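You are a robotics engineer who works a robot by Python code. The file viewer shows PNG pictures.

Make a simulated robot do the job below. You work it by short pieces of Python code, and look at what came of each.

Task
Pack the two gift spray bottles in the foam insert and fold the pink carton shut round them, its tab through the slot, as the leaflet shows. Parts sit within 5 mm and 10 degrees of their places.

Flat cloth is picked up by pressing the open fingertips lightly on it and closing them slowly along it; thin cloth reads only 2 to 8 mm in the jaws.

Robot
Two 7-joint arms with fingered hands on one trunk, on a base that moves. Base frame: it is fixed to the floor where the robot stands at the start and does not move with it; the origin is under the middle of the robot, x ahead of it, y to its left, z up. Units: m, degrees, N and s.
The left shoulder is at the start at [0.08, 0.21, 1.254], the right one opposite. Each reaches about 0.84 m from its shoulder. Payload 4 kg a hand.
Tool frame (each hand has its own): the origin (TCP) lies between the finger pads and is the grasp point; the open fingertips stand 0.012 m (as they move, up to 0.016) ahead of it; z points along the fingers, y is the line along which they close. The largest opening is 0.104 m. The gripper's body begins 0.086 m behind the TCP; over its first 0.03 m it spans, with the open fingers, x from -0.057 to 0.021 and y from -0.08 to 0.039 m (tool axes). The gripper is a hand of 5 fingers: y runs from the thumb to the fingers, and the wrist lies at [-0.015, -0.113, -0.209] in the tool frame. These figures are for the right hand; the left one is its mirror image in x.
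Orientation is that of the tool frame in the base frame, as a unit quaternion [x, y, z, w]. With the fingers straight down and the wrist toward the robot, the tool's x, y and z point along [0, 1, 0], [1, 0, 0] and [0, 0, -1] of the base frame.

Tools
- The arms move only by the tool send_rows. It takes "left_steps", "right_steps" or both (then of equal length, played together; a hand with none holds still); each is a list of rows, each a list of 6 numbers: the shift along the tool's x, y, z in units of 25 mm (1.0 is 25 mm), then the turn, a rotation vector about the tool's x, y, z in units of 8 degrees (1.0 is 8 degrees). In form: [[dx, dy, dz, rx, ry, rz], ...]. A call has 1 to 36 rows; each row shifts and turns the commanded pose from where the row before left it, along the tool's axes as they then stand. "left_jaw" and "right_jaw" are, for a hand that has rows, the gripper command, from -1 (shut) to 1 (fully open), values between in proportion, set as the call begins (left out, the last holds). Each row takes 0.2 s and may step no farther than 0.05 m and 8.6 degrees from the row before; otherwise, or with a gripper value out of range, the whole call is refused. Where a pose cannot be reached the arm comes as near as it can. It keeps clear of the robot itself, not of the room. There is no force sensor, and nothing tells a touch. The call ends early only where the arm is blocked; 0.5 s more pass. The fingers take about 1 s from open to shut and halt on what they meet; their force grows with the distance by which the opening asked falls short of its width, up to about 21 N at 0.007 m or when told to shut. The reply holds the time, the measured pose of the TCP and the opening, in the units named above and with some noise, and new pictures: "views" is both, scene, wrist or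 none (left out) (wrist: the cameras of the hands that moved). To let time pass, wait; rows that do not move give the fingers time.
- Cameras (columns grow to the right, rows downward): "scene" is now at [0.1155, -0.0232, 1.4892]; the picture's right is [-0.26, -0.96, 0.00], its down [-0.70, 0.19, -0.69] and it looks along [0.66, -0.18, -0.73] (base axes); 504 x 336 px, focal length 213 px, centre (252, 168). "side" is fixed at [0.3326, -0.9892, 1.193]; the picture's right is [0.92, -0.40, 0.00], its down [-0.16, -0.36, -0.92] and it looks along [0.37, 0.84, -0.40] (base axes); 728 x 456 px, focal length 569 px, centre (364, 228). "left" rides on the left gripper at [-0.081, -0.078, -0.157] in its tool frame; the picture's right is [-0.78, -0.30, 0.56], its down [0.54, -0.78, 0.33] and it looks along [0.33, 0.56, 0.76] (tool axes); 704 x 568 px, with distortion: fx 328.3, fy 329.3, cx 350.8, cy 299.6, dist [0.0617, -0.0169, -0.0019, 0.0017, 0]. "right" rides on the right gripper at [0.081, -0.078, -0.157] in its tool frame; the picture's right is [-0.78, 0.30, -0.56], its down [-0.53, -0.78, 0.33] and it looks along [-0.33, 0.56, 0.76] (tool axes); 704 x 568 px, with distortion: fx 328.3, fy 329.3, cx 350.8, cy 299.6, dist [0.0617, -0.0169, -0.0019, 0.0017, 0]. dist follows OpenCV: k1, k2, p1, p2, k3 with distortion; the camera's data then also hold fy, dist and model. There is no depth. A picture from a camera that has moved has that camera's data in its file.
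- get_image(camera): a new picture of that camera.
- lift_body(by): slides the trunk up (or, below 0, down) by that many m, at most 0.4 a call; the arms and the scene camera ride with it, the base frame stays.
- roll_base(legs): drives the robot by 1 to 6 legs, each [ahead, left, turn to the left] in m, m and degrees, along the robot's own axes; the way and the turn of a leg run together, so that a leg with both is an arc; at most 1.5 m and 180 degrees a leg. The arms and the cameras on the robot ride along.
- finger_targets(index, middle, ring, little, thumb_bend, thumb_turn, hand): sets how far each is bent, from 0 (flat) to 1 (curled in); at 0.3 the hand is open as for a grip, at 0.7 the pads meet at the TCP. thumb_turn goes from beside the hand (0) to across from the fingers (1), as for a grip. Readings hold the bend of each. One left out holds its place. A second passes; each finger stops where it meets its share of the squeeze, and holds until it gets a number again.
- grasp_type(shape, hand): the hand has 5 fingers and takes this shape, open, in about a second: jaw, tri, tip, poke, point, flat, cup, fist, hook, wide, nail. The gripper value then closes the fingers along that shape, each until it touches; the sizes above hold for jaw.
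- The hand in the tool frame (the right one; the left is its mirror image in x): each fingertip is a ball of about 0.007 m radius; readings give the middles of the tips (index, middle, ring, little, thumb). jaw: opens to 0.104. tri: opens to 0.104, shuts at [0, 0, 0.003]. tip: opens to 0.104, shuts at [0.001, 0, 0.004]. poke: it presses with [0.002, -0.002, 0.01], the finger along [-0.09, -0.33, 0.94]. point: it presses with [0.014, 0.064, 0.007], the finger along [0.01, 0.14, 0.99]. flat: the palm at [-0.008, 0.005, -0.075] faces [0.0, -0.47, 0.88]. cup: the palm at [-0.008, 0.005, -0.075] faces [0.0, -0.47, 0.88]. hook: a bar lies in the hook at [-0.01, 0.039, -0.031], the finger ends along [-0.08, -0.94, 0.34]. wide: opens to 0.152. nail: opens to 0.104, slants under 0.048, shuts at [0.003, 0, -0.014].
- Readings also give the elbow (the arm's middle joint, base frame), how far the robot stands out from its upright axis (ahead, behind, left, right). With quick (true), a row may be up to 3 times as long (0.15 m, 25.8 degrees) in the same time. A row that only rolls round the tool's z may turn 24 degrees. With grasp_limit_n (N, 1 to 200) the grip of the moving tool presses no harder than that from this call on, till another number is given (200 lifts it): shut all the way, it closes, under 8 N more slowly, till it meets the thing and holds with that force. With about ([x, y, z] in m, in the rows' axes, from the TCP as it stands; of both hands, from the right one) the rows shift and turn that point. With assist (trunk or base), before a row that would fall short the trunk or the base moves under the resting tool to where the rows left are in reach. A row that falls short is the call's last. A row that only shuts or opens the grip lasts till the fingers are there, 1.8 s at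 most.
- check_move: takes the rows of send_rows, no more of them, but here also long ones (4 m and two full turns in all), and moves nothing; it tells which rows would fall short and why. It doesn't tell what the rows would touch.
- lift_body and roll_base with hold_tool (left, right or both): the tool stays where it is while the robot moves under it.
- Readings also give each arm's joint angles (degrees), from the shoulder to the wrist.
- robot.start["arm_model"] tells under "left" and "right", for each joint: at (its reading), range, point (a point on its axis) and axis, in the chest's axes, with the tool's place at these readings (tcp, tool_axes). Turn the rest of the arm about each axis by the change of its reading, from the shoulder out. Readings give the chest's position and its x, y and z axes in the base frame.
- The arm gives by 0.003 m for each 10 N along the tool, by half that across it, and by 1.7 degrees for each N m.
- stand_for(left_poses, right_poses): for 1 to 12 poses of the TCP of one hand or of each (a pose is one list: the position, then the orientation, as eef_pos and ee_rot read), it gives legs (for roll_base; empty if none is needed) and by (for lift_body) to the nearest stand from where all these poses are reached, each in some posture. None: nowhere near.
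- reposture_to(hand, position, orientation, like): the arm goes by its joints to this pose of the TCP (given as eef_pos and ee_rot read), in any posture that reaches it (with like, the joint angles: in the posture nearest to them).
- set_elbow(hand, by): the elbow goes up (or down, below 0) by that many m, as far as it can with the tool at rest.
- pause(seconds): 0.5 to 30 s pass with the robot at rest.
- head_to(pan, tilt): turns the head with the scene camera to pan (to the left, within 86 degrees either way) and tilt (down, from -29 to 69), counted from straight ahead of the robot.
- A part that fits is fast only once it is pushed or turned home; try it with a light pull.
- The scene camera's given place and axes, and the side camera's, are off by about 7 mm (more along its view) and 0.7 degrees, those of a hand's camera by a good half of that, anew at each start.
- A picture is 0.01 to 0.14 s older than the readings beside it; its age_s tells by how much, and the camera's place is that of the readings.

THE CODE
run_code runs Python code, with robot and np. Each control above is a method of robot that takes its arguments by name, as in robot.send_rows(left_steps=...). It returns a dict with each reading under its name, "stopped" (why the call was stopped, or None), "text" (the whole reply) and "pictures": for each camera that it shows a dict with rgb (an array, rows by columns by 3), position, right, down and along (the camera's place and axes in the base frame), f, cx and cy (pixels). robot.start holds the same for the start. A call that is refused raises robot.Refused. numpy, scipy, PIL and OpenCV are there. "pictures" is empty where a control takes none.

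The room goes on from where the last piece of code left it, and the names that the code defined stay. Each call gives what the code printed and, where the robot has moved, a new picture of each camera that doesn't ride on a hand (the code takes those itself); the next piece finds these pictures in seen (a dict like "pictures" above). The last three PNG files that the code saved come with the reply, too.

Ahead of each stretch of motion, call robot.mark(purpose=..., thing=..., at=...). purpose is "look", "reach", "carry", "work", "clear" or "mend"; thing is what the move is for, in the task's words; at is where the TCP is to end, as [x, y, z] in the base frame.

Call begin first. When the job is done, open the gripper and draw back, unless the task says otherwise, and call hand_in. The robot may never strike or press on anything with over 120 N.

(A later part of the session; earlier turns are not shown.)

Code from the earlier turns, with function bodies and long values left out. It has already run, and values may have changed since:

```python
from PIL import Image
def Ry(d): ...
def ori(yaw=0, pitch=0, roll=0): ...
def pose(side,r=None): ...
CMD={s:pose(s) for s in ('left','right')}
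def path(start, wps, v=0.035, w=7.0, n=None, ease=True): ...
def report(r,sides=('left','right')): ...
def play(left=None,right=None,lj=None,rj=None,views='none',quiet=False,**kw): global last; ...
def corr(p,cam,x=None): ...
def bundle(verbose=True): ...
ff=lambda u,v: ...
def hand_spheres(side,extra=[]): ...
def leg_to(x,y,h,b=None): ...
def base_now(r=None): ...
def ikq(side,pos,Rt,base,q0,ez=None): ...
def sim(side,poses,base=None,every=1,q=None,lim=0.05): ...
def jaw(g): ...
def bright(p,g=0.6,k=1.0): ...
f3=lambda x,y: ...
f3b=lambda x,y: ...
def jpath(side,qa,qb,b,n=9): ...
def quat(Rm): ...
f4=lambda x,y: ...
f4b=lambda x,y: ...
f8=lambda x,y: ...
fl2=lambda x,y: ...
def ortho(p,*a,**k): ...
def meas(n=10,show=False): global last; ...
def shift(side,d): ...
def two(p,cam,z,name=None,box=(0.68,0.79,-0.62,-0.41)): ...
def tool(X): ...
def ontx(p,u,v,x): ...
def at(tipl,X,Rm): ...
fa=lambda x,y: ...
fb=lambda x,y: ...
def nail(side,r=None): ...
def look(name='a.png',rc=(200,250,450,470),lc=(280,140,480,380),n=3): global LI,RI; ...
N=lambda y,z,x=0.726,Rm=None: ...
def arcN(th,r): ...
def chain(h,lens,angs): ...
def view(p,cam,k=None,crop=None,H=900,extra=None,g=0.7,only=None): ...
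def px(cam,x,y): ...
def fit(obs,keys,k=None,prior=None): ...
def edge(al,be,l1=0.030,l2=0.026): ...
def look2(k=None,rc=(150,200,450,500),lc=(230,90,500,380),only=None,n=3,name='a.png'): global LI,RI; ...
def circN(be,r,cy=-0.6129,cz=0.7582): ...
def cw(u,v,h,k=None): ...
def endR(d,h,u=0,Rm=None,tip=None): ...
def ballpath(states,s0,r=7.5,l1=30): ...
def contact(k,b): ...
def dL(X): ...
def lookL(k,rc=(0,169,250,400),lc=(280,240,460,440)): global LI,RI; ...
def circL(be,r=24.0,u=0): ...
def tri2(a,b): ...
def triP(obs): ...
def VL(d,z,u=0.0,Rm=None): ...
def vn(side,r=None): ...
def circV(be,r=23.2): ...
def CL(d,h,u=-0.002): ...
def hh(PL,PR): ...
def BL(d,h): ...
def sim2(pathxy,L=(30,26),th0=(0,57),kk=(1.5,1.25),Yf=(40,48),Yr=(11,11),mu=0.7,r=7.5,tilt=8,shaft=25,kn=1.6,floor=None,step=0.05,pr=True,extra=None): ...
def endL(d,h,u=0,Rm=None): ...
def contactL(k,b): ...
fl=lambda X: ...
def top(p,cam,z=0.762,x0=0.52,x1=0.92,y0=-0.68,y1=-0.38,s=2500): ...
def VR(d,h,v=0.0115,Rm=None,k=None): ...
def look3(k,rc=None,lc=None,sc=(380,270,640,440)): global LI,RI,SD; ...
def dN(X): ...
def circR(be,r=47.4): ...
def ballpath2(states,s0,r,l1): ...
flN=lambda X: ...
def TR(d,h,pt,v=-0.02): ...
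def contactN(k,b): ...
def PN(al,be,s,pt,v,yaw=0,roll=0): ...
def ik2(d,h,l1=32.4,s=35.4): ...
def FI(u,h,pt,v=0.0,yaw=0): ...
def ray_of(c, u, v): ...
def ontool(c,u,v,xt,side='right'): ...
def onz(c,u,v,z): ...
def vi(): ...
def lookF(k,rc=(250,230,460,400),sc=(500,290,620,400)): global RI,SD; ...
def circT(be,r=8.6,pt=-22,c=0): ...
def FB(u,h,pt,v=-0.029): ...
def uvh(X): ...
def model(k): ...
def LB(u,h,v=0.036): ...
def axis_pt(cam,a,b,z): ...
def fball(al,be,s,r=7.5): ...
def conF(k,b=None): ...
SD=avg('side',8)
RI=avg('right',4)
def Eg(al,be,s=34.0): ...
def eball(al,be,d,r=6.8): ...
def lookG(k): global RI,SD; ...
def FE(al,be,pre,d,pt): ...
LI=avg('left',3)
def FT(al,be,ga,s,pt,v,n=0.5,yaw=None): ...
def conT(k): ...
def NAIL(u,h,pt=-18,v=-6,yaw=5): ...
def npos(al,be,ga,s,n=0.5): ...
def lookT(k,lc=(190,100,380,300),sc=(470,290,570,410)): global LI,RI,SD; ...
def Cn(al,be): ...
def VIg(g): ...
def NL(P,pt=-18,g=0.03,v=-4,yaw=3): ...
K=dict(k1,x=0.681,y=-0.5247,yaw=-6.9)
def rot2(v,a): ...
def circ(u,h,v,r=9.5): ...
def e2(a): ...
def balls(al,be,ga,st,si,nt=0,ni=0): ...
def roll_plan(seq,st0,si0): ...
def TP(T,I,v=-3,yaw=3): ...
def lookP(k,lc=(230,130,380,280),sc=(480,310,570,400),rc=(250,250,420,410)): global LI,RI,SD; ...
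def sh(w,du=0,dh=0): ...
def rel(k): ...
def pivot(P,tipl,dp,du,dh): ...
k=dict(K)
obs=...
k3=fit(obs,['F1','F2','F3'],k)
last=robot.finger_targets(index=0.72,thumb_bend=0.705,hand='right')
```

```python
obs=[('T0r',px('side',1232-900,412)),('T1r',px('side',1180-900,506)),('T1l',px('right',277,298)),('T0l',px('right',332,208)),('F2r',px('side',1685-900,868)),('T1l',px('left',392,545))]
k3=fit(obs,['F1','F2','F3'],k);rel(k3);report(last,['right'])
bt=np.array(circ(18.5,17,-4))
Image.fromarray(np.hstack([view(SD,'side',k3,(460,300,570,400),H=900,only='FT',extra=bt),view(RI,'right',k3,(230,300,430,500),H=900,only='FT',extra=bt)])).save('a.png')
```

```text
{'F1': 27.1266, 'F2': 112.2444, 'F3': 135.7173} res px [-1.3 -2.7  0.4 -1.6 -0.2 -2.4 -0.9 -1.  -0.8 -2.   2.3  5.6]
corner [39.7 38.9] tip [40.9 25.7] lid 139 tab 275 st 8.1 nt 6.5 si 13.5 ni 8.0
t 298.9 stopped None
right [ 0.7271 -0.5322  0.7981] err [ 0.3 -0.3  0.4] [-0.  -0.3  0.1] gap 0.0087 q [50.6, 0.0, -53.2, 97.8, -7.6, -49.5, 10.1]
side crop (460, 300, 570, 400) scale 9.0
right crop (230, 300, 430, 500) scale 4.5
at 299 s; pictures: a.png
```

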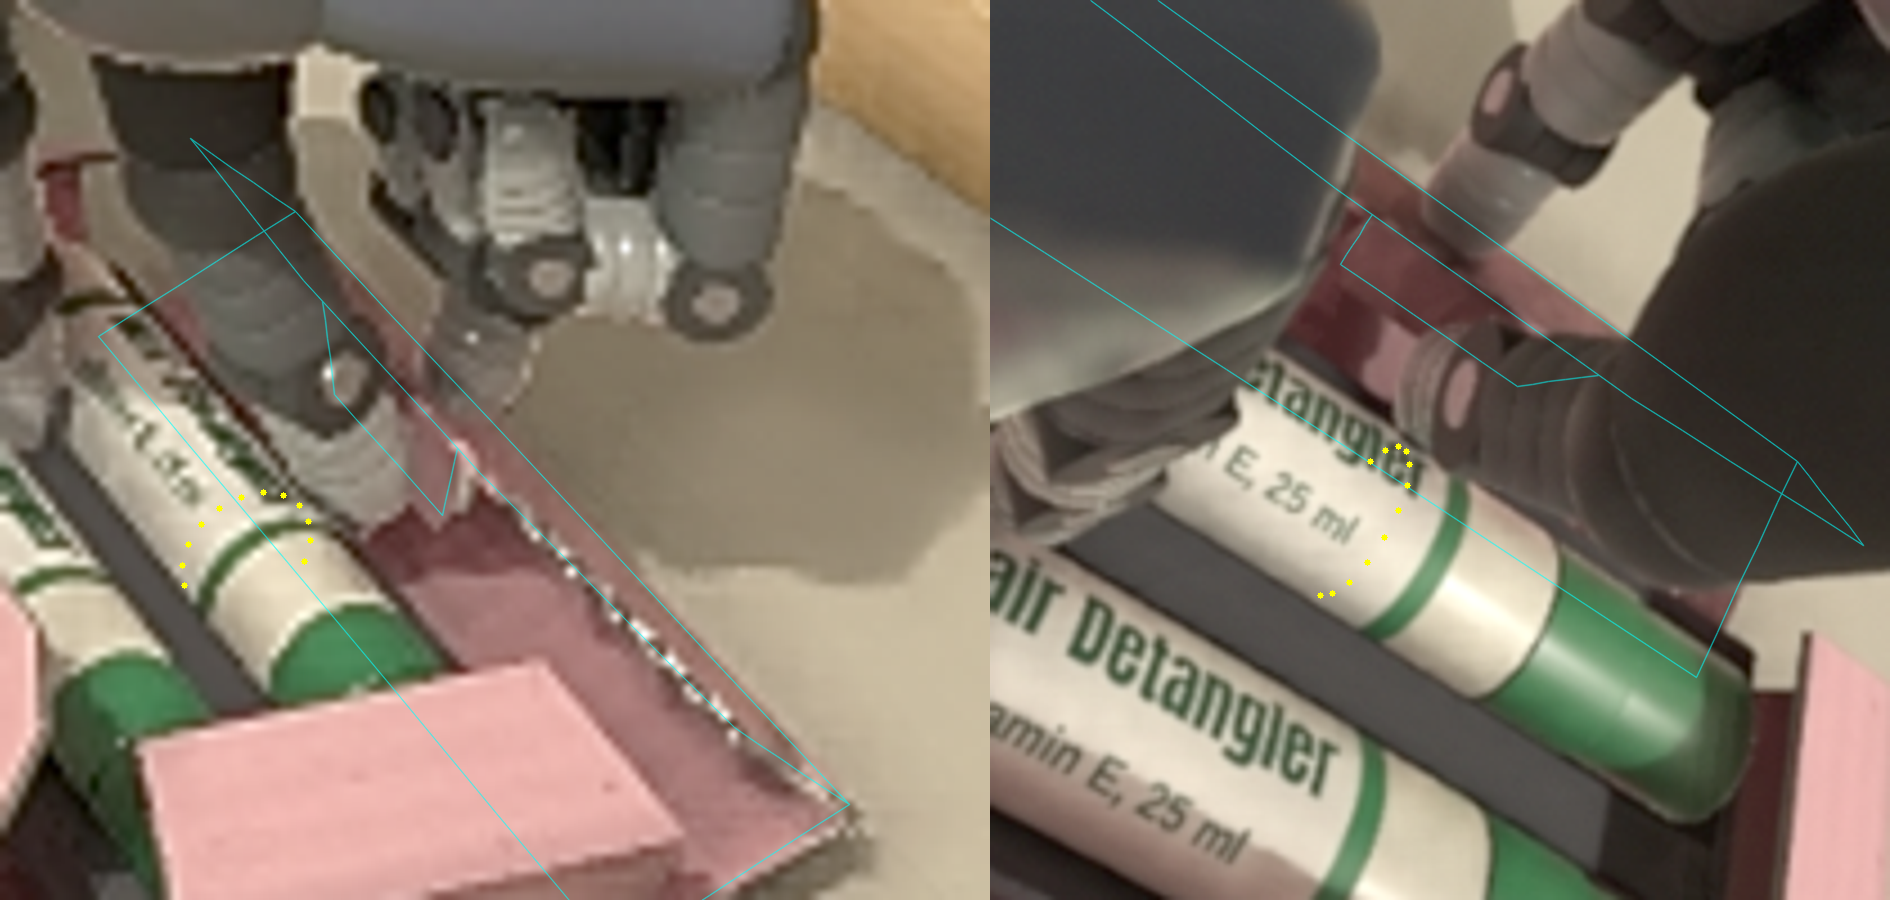

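```python
last=robot.finger_targets(index=0.735,thumb_bend=0.735,hand='right');print(last['right_bend'])
lookP(k3,sc=(490,325,550,385),lc=(270,180,370,280),rc=(270,320,390,430))
```

```text
[0.64, 0.98, 1.0, 1.0, 0.7, 1.0]
index [60.   4.3 35.1] thumb [41.3 -3.9 33.3] [0.0056, 0.0128, 0.0054] [-0.001, -0.0065, 0.0031] 0.0055
left crop (270, 180, 370, 280) scale 9.0
side crop (490, 325, 550, 385) scale 15.0
side at 900
right crop (270, 320, 390, 430) scale 7.273
at 300 s; pictures: scene, side, a.png, b.png
```

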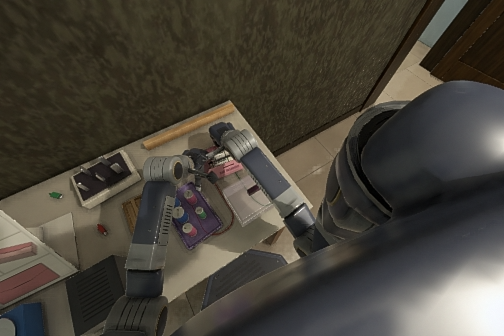

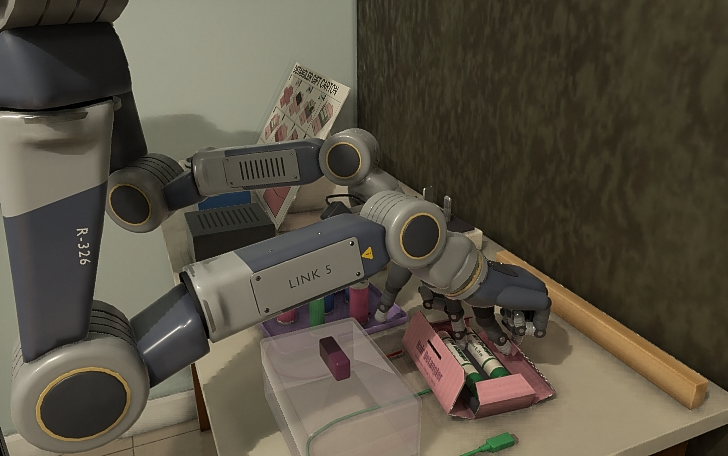

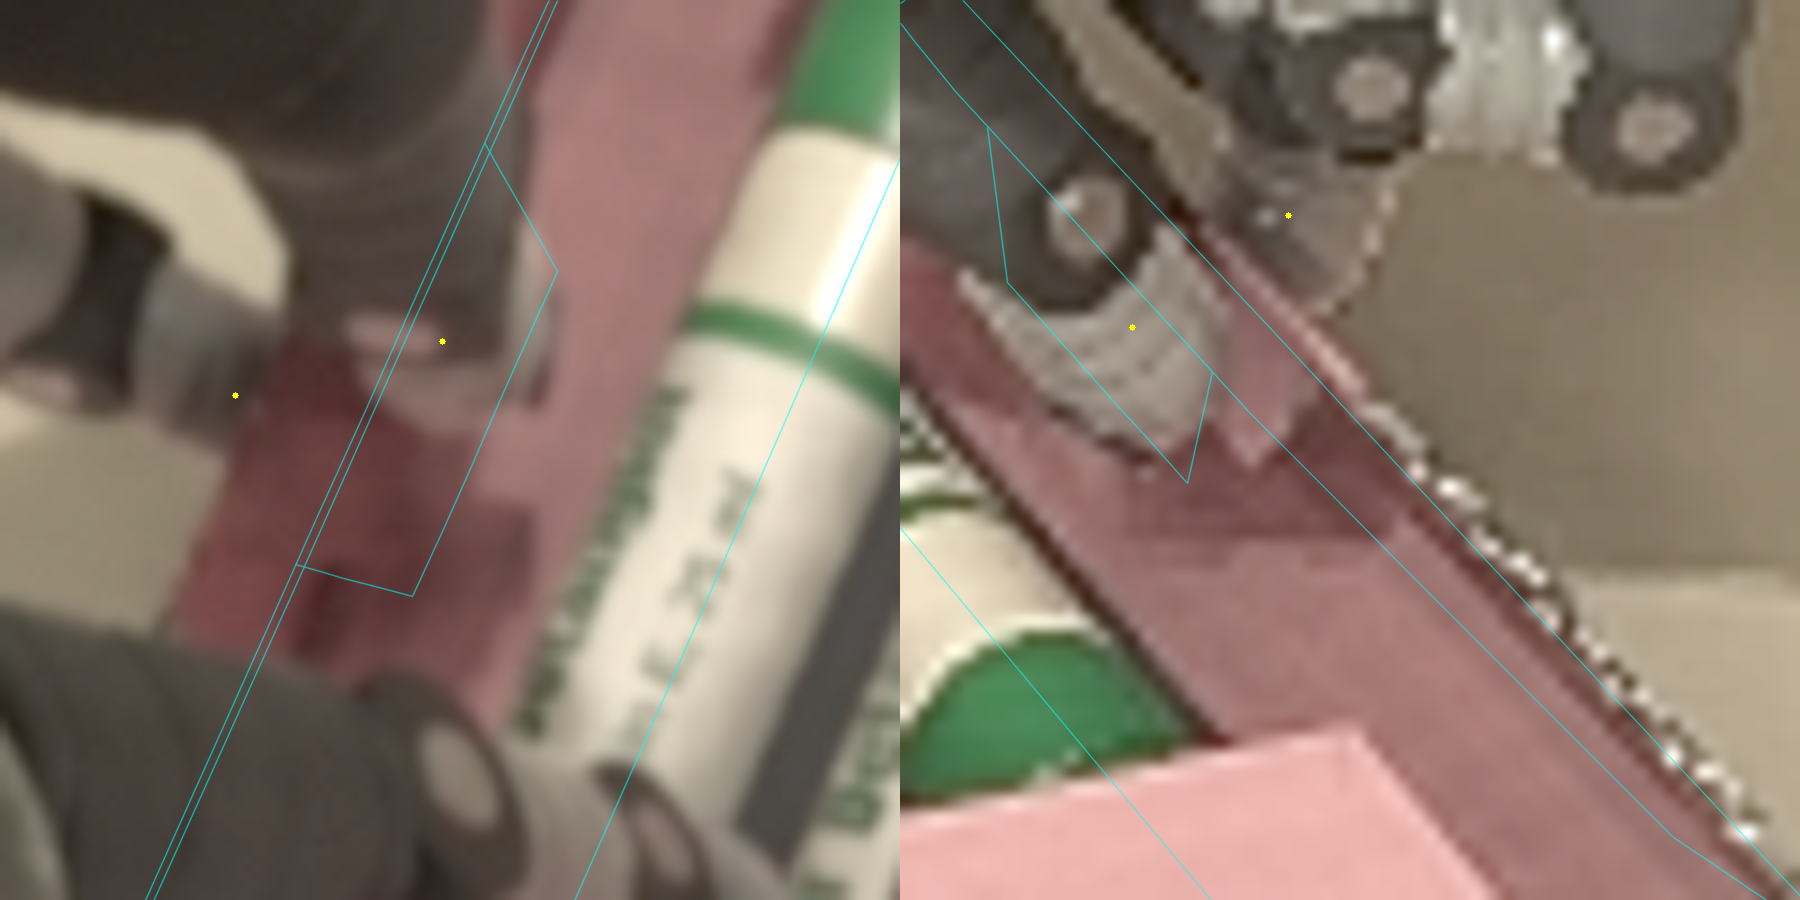

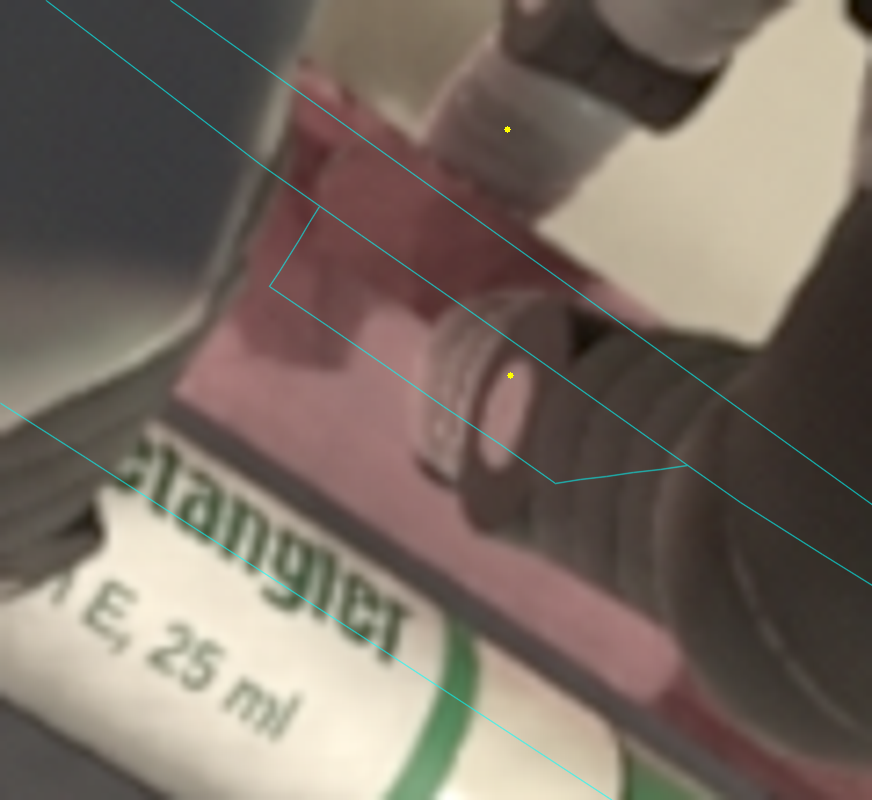

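```python
obs=[('T0r',px('side',1325-900,372)),('T1r',px('side',1253-900,466)),('T1l',px('right',318,200)),('T0l',px('right',362,132)),('F2r',px('side',1757-900,842)),('T1l',px('left',305,560))]
k3=fit(obs,['F1','F2','F3'],k);rel(k3)
Image.fromarray(np.hstack([view(SD,'side',k3,(460,300,570,400),H=900,only='FT'),view(RI,'right',k3,(230,300,430,500),H=900,only='FT')])).save('a.png')
```

```text
{'F1': 19.1689, 'F2': 107.3646, 'F3': 154.7859} res px [-1.7 -1.8  2.4 -1.  -0.4 -1.1 -0.4 -1.1 -1.  -0.8  2.8  1.4]
corner [47.4 39.8] tip [50.  26.8] lid 127 tab 281 st 5.2 nt 7.3 si 11.3 ni 7.3
side crop (460, 300, 570, 400) scale 9.0
right crop (230, 300, 430, 500) scale 4.5
at 300 s; pictures: a.png
```

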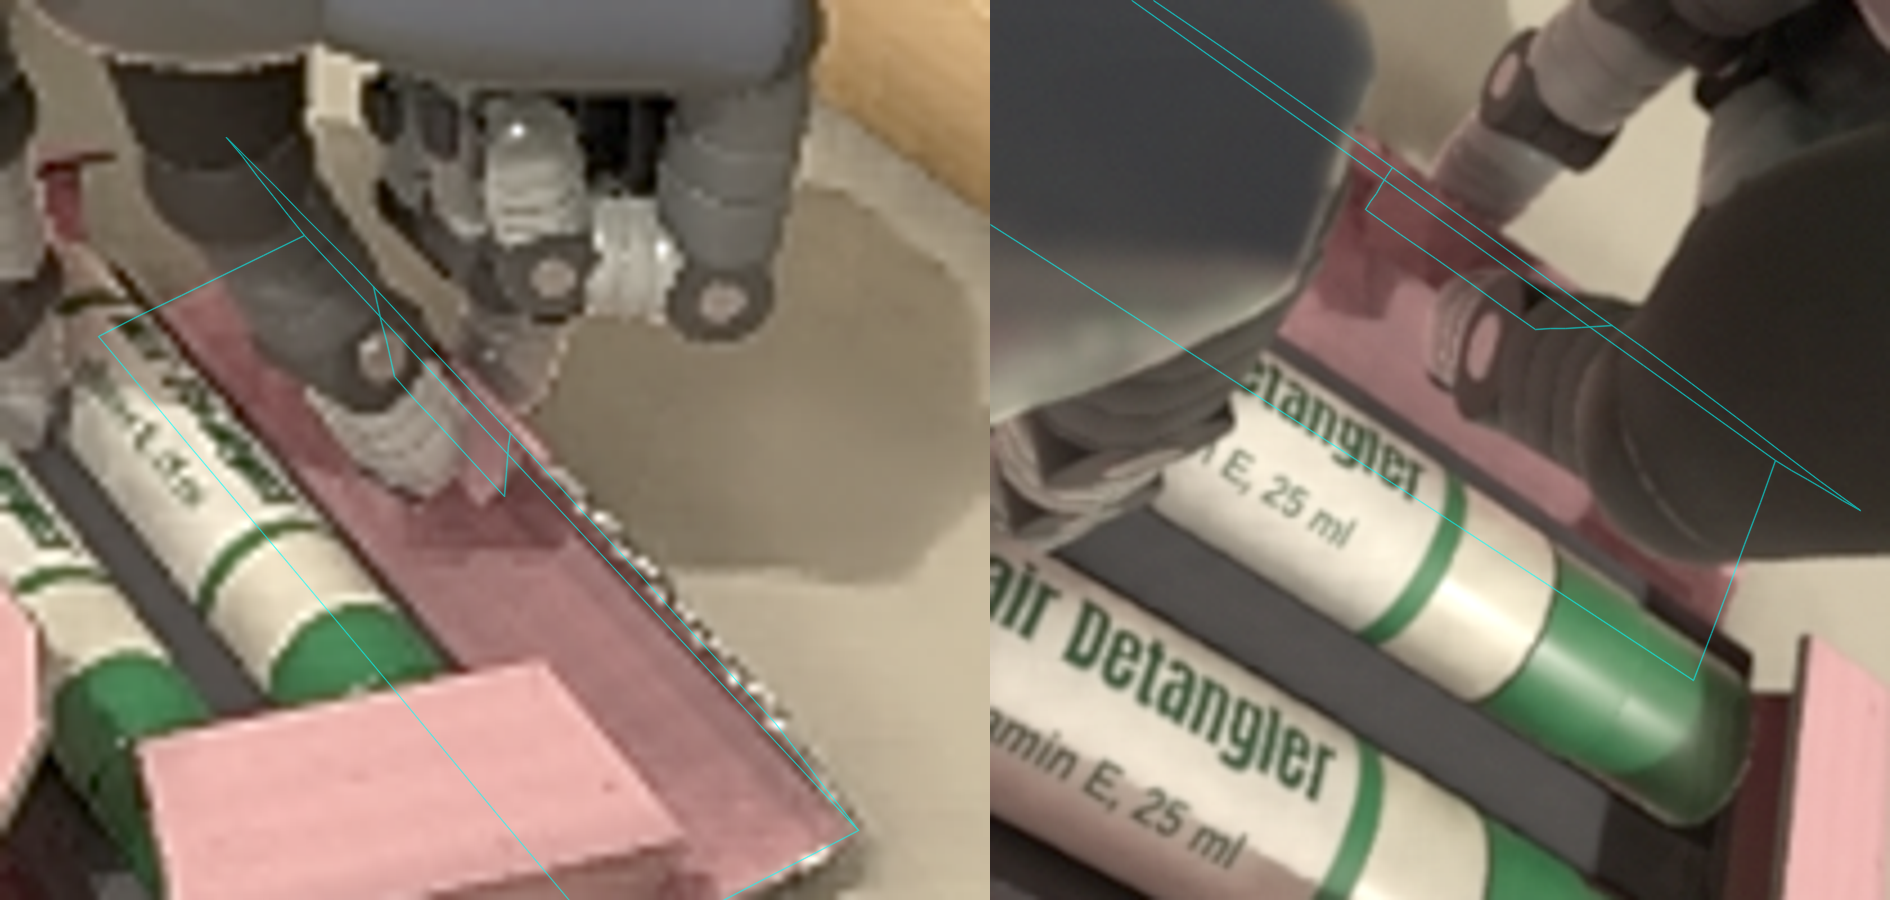

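```python
w=pivot(CMD['right'],[0.002,0.002,0.003],-20,4.3,13.3)
ps=path(CMD['right'],[w],n=6);print([hh(CMD['left'],q)[0] for q in ps])
robot.mark(purpose='work',thing='far lid of the pink carton',at=[float(x) for x in w[0]])
play(right=ps+[ps[-1]]*2)
k=dict(K);k.update(F1=35,F2=71,F3=148);lookP(k,sc=(480,300,580,405))
```

```text
[np.float64(-0.0044), np.float64(-0.0012), np.float64(0.0054), np.float64(0.0144), np.float64(0.0224), np.float64(0.0263)]
t 301.5 stopped None
right [ 0.7315 -0.5338  0.8098] err [-0.6 -1.3 -1.9] [-0.1 -0.4 -0.2] gap 0.0049 q [39.5, 24.9, -54.3, 90.2, 9.4, -77.7, 22.7]
index [62.5  3.3 42. ] thumb [46.3 -5.6 47.7] [0.0056, 0.0128, 0.0054] [-0.002, -0.0046, 0.0022] 0.0049
left crop (230, 130, 380, 280) scale 6.0
side crop (480, 300, 580, 405) scale 8.571
side at 900
right crop (250, 250, 420, 410) scale 5.0
at 302 s; pictures: scene, side, a.png, b.png
```

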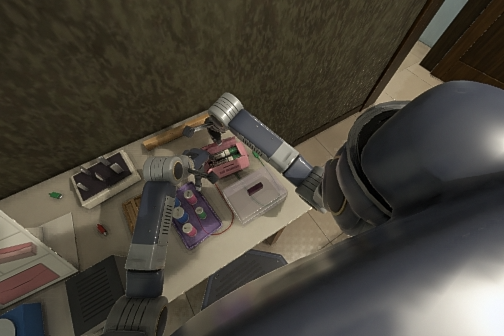

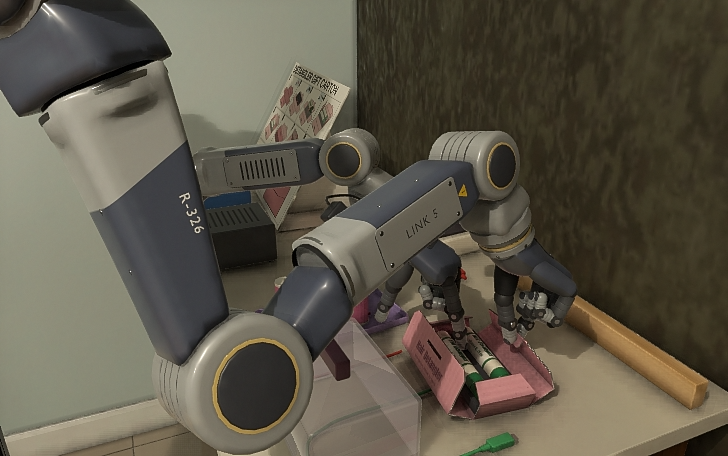

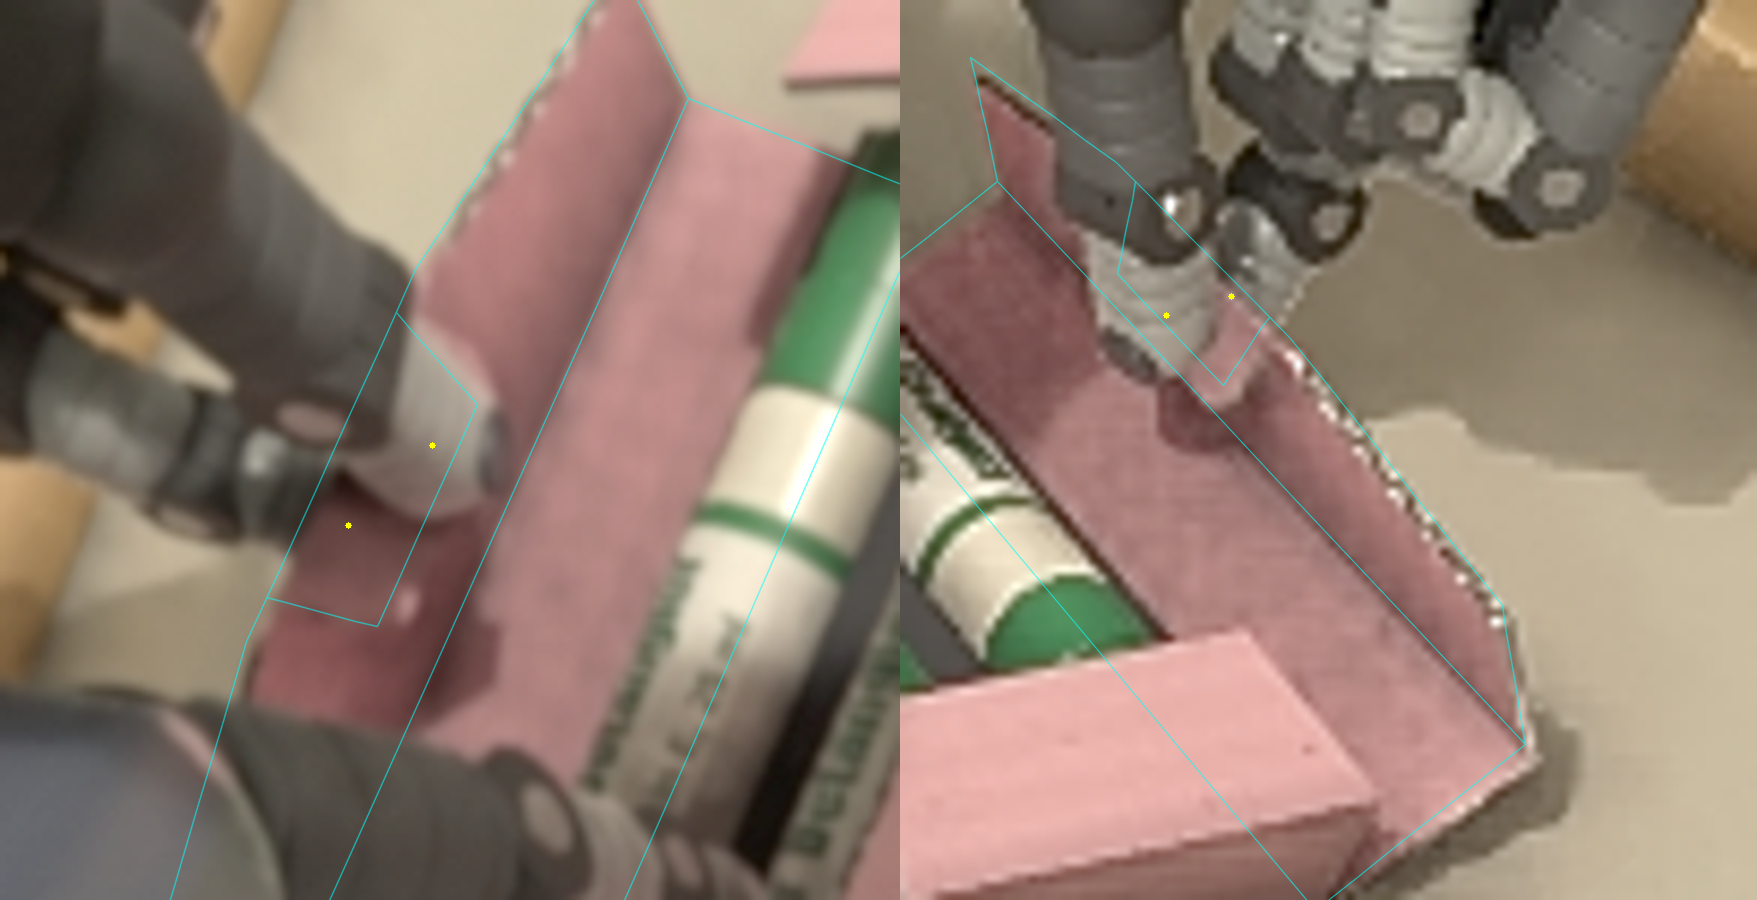

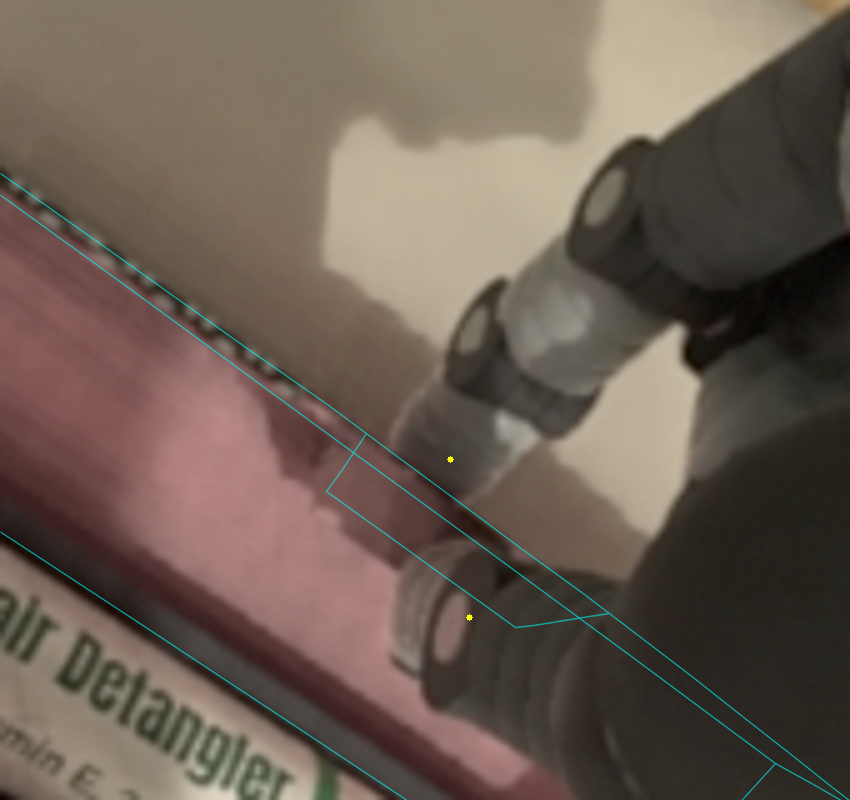

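```python
w1=sh(CMD['right'],-2,22)
w2=(cw(0.022,-0.016,0.088),ori(-3,-10,0))
robot.mark(purpose='reach',thing='side walls of the pink carton',at=[float(x) for x in w2[0]])
ps=[CMD['right']]+path(CMD['right'],[w1,w2],v=0.012);hs=[hh(CMD['left'],q)[0] for q in ps];print(hs)
assert min(hs)>0.008
play(right=ps,rj=jaw(0.045))
last=robot.grasp_type(shape='wide',hand='right');print(last['right_fingertips'],last['right_finger_gap'])
k=dict(K);k.update(F1=30,F2=86,F3=105);lookP(k,sc=(480,300,580,405),rc=(200,240,400,430))
```

```text
[np.float64(0.0263), np.float64(0.0288), np.float64(0.0338), np.float64(0.0376), np.float64(0.0407), np.float64(0.0431), np.float64(0.0445), np.float64(0.0451)]
t 304.8 stopped None
right [ 0.7013 -0.5435  0.8475] err [ 0.3 -0.9 -1.1] [-0.  -0.2  0.1] gap 0.0463 q [43.5, 24.1, -54.4, 99.8, 11.2, -87.4, 20.1]
[[0.0065, 0.0809, -0.0129], [-0.0111, 0.0813, -0.0114], [-0.0287, 0.074, -0.0106], [-0.0468, 0.0676, -0.027], [0.0007, -0.0821, -0.0134]] 0.1489
index [103.6  -3.4  85.7] thumb [-55.9 -22.6 114. ] [0.0065, 0.0809, -0.0129] [0.0007, -0.0821, -0.0134] 0.1489
left crop (230, 130, 380, 280) scale 6.0
side crop (480, 300, 580, 405) scale 8.571
side at 900
right crop (200, 240, 400, 430) scale 4.211
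at 306 s; pictures: scene, side, a.png, b.png
```

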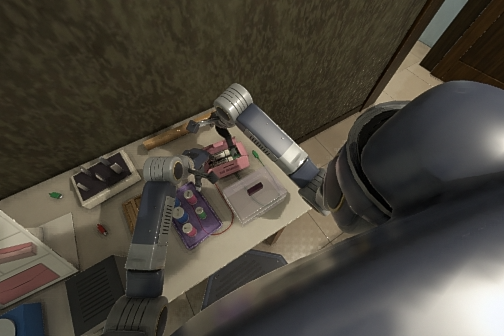

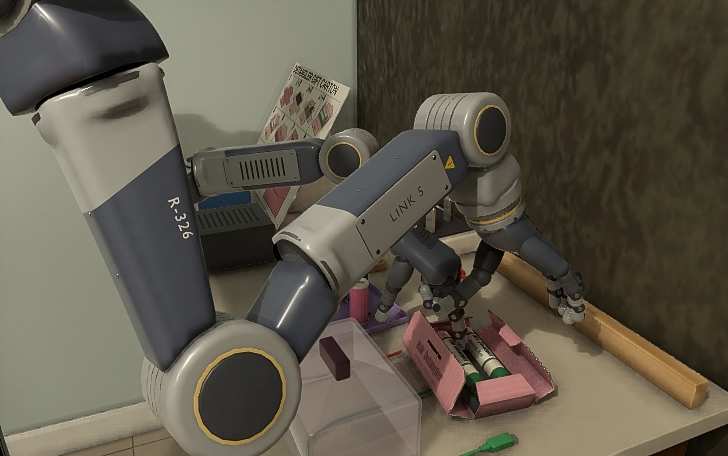

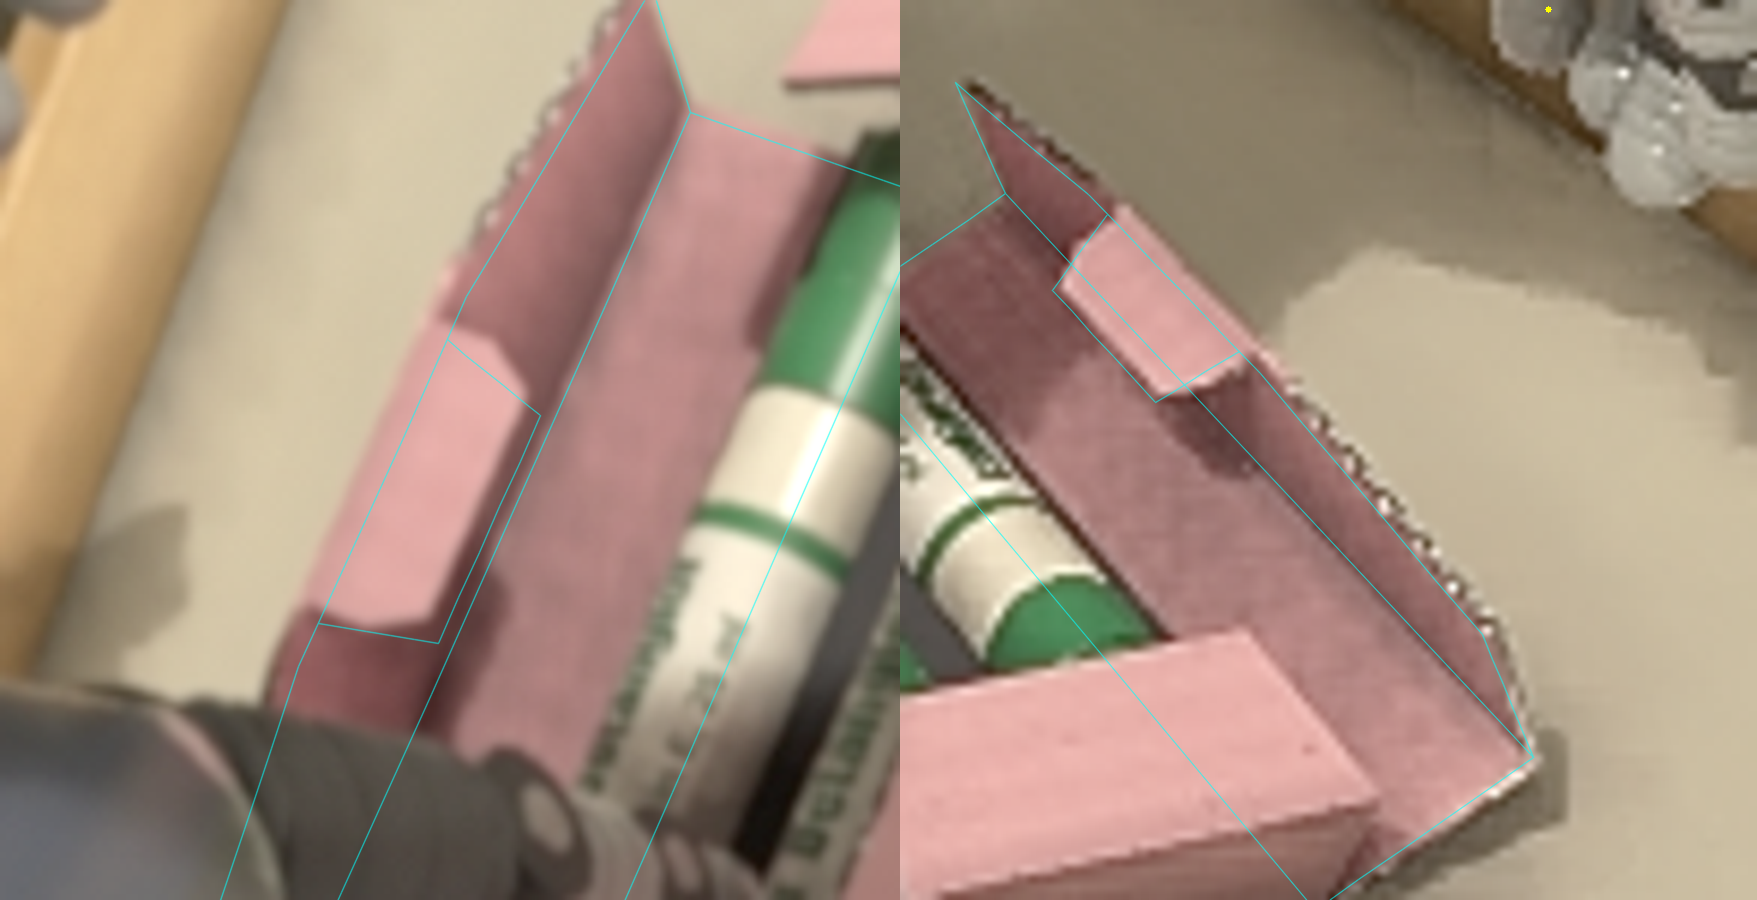

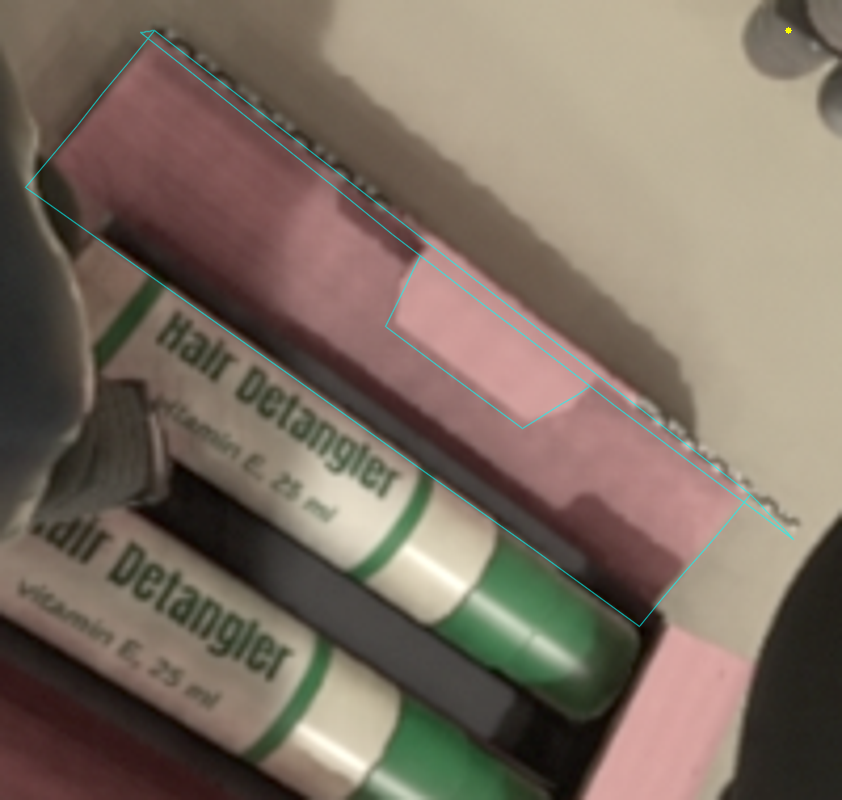

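```python
obs=[('F1r',px('side',1535-900,760)),('T0r',px('side',1250-900,352)),('T1r',px('side',1163-900,393)),('T1l',px('side',1061-900,286)),('T0l',px('side',1120-900,207)),('F2l',px('side',968-900,82)),
('T1l',px('left',430,618)),('T1r',px('left',526,390)),('T0r',px('left',432,320)),('T0l',px('left',306,600)),('F1r',px('left',692,106)),('T1l',px('right',393,310)),('T1r',px('right',522,420)),('T0l',px('right',428,240)),('F2r',px('right',800,525))]
k3=fit(obs,['F1','F2','F3'],k);k4=fit(obs,['F1','F2','F3','x','y','yaw'],k3);rel(k4)
a=view(RI,'right',k4,(100,220,520,568),H=850);print(a.shape[1]);b=view(LI,'left',k4,(260,70,540,400),H=850)
Image.fromarray(np.hstack([a,b])).save('a.png')
Image.fromarray(view(SD,'side',k4,(390,295,570,430),H=1000)).save('b.png')
```

```text
{'F1': 30.3471, 'F2': 81.8667, 'F3': 103.7955} res px [-0.3 -0.4  0.3 -1.2  0.2 -0.6 -0.  -1.2  0.  -0.2 -0.6 -0.7 -1.9  2.5 -0.8  2.4 -0.5  2.1 -0.9  2.6 -0.3  0.9  0.1  1.8  2.1  0.1  0.2  0.9 -0.3  1.7]
{'F1': 30.0122, 'F2': 82.4381, 'F3': 104.258, 'x': 0.6814, 'y': -0.5246, 'yaw': -7.5622} res px [ 0.4 -0.   0.7 -0.8  0.7 -0.   0.4 -0.6  0.4  0.2 -0.3 -0.3 -1.3  1.8 -0.3  1.8 -0.1  1.4 -0.4  1.8 -0.3  0.3  0.9  2.2  2.8  0.4  1.   1.4  0.3  1.8]
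corner [52.2 50. ] tip [41.6 42.1] lid 112 tab 217 st 48.4 nt 115.9 si -13.3 ni 61.2
right crop (100, 220, 520, 568) scale 2.443
1025
left crop (260, 70, 540, 400) scale 2.576
side crop (390, 295, 570, 430) scale 7.407
at 306 s; pictures: a.png, b.png
```

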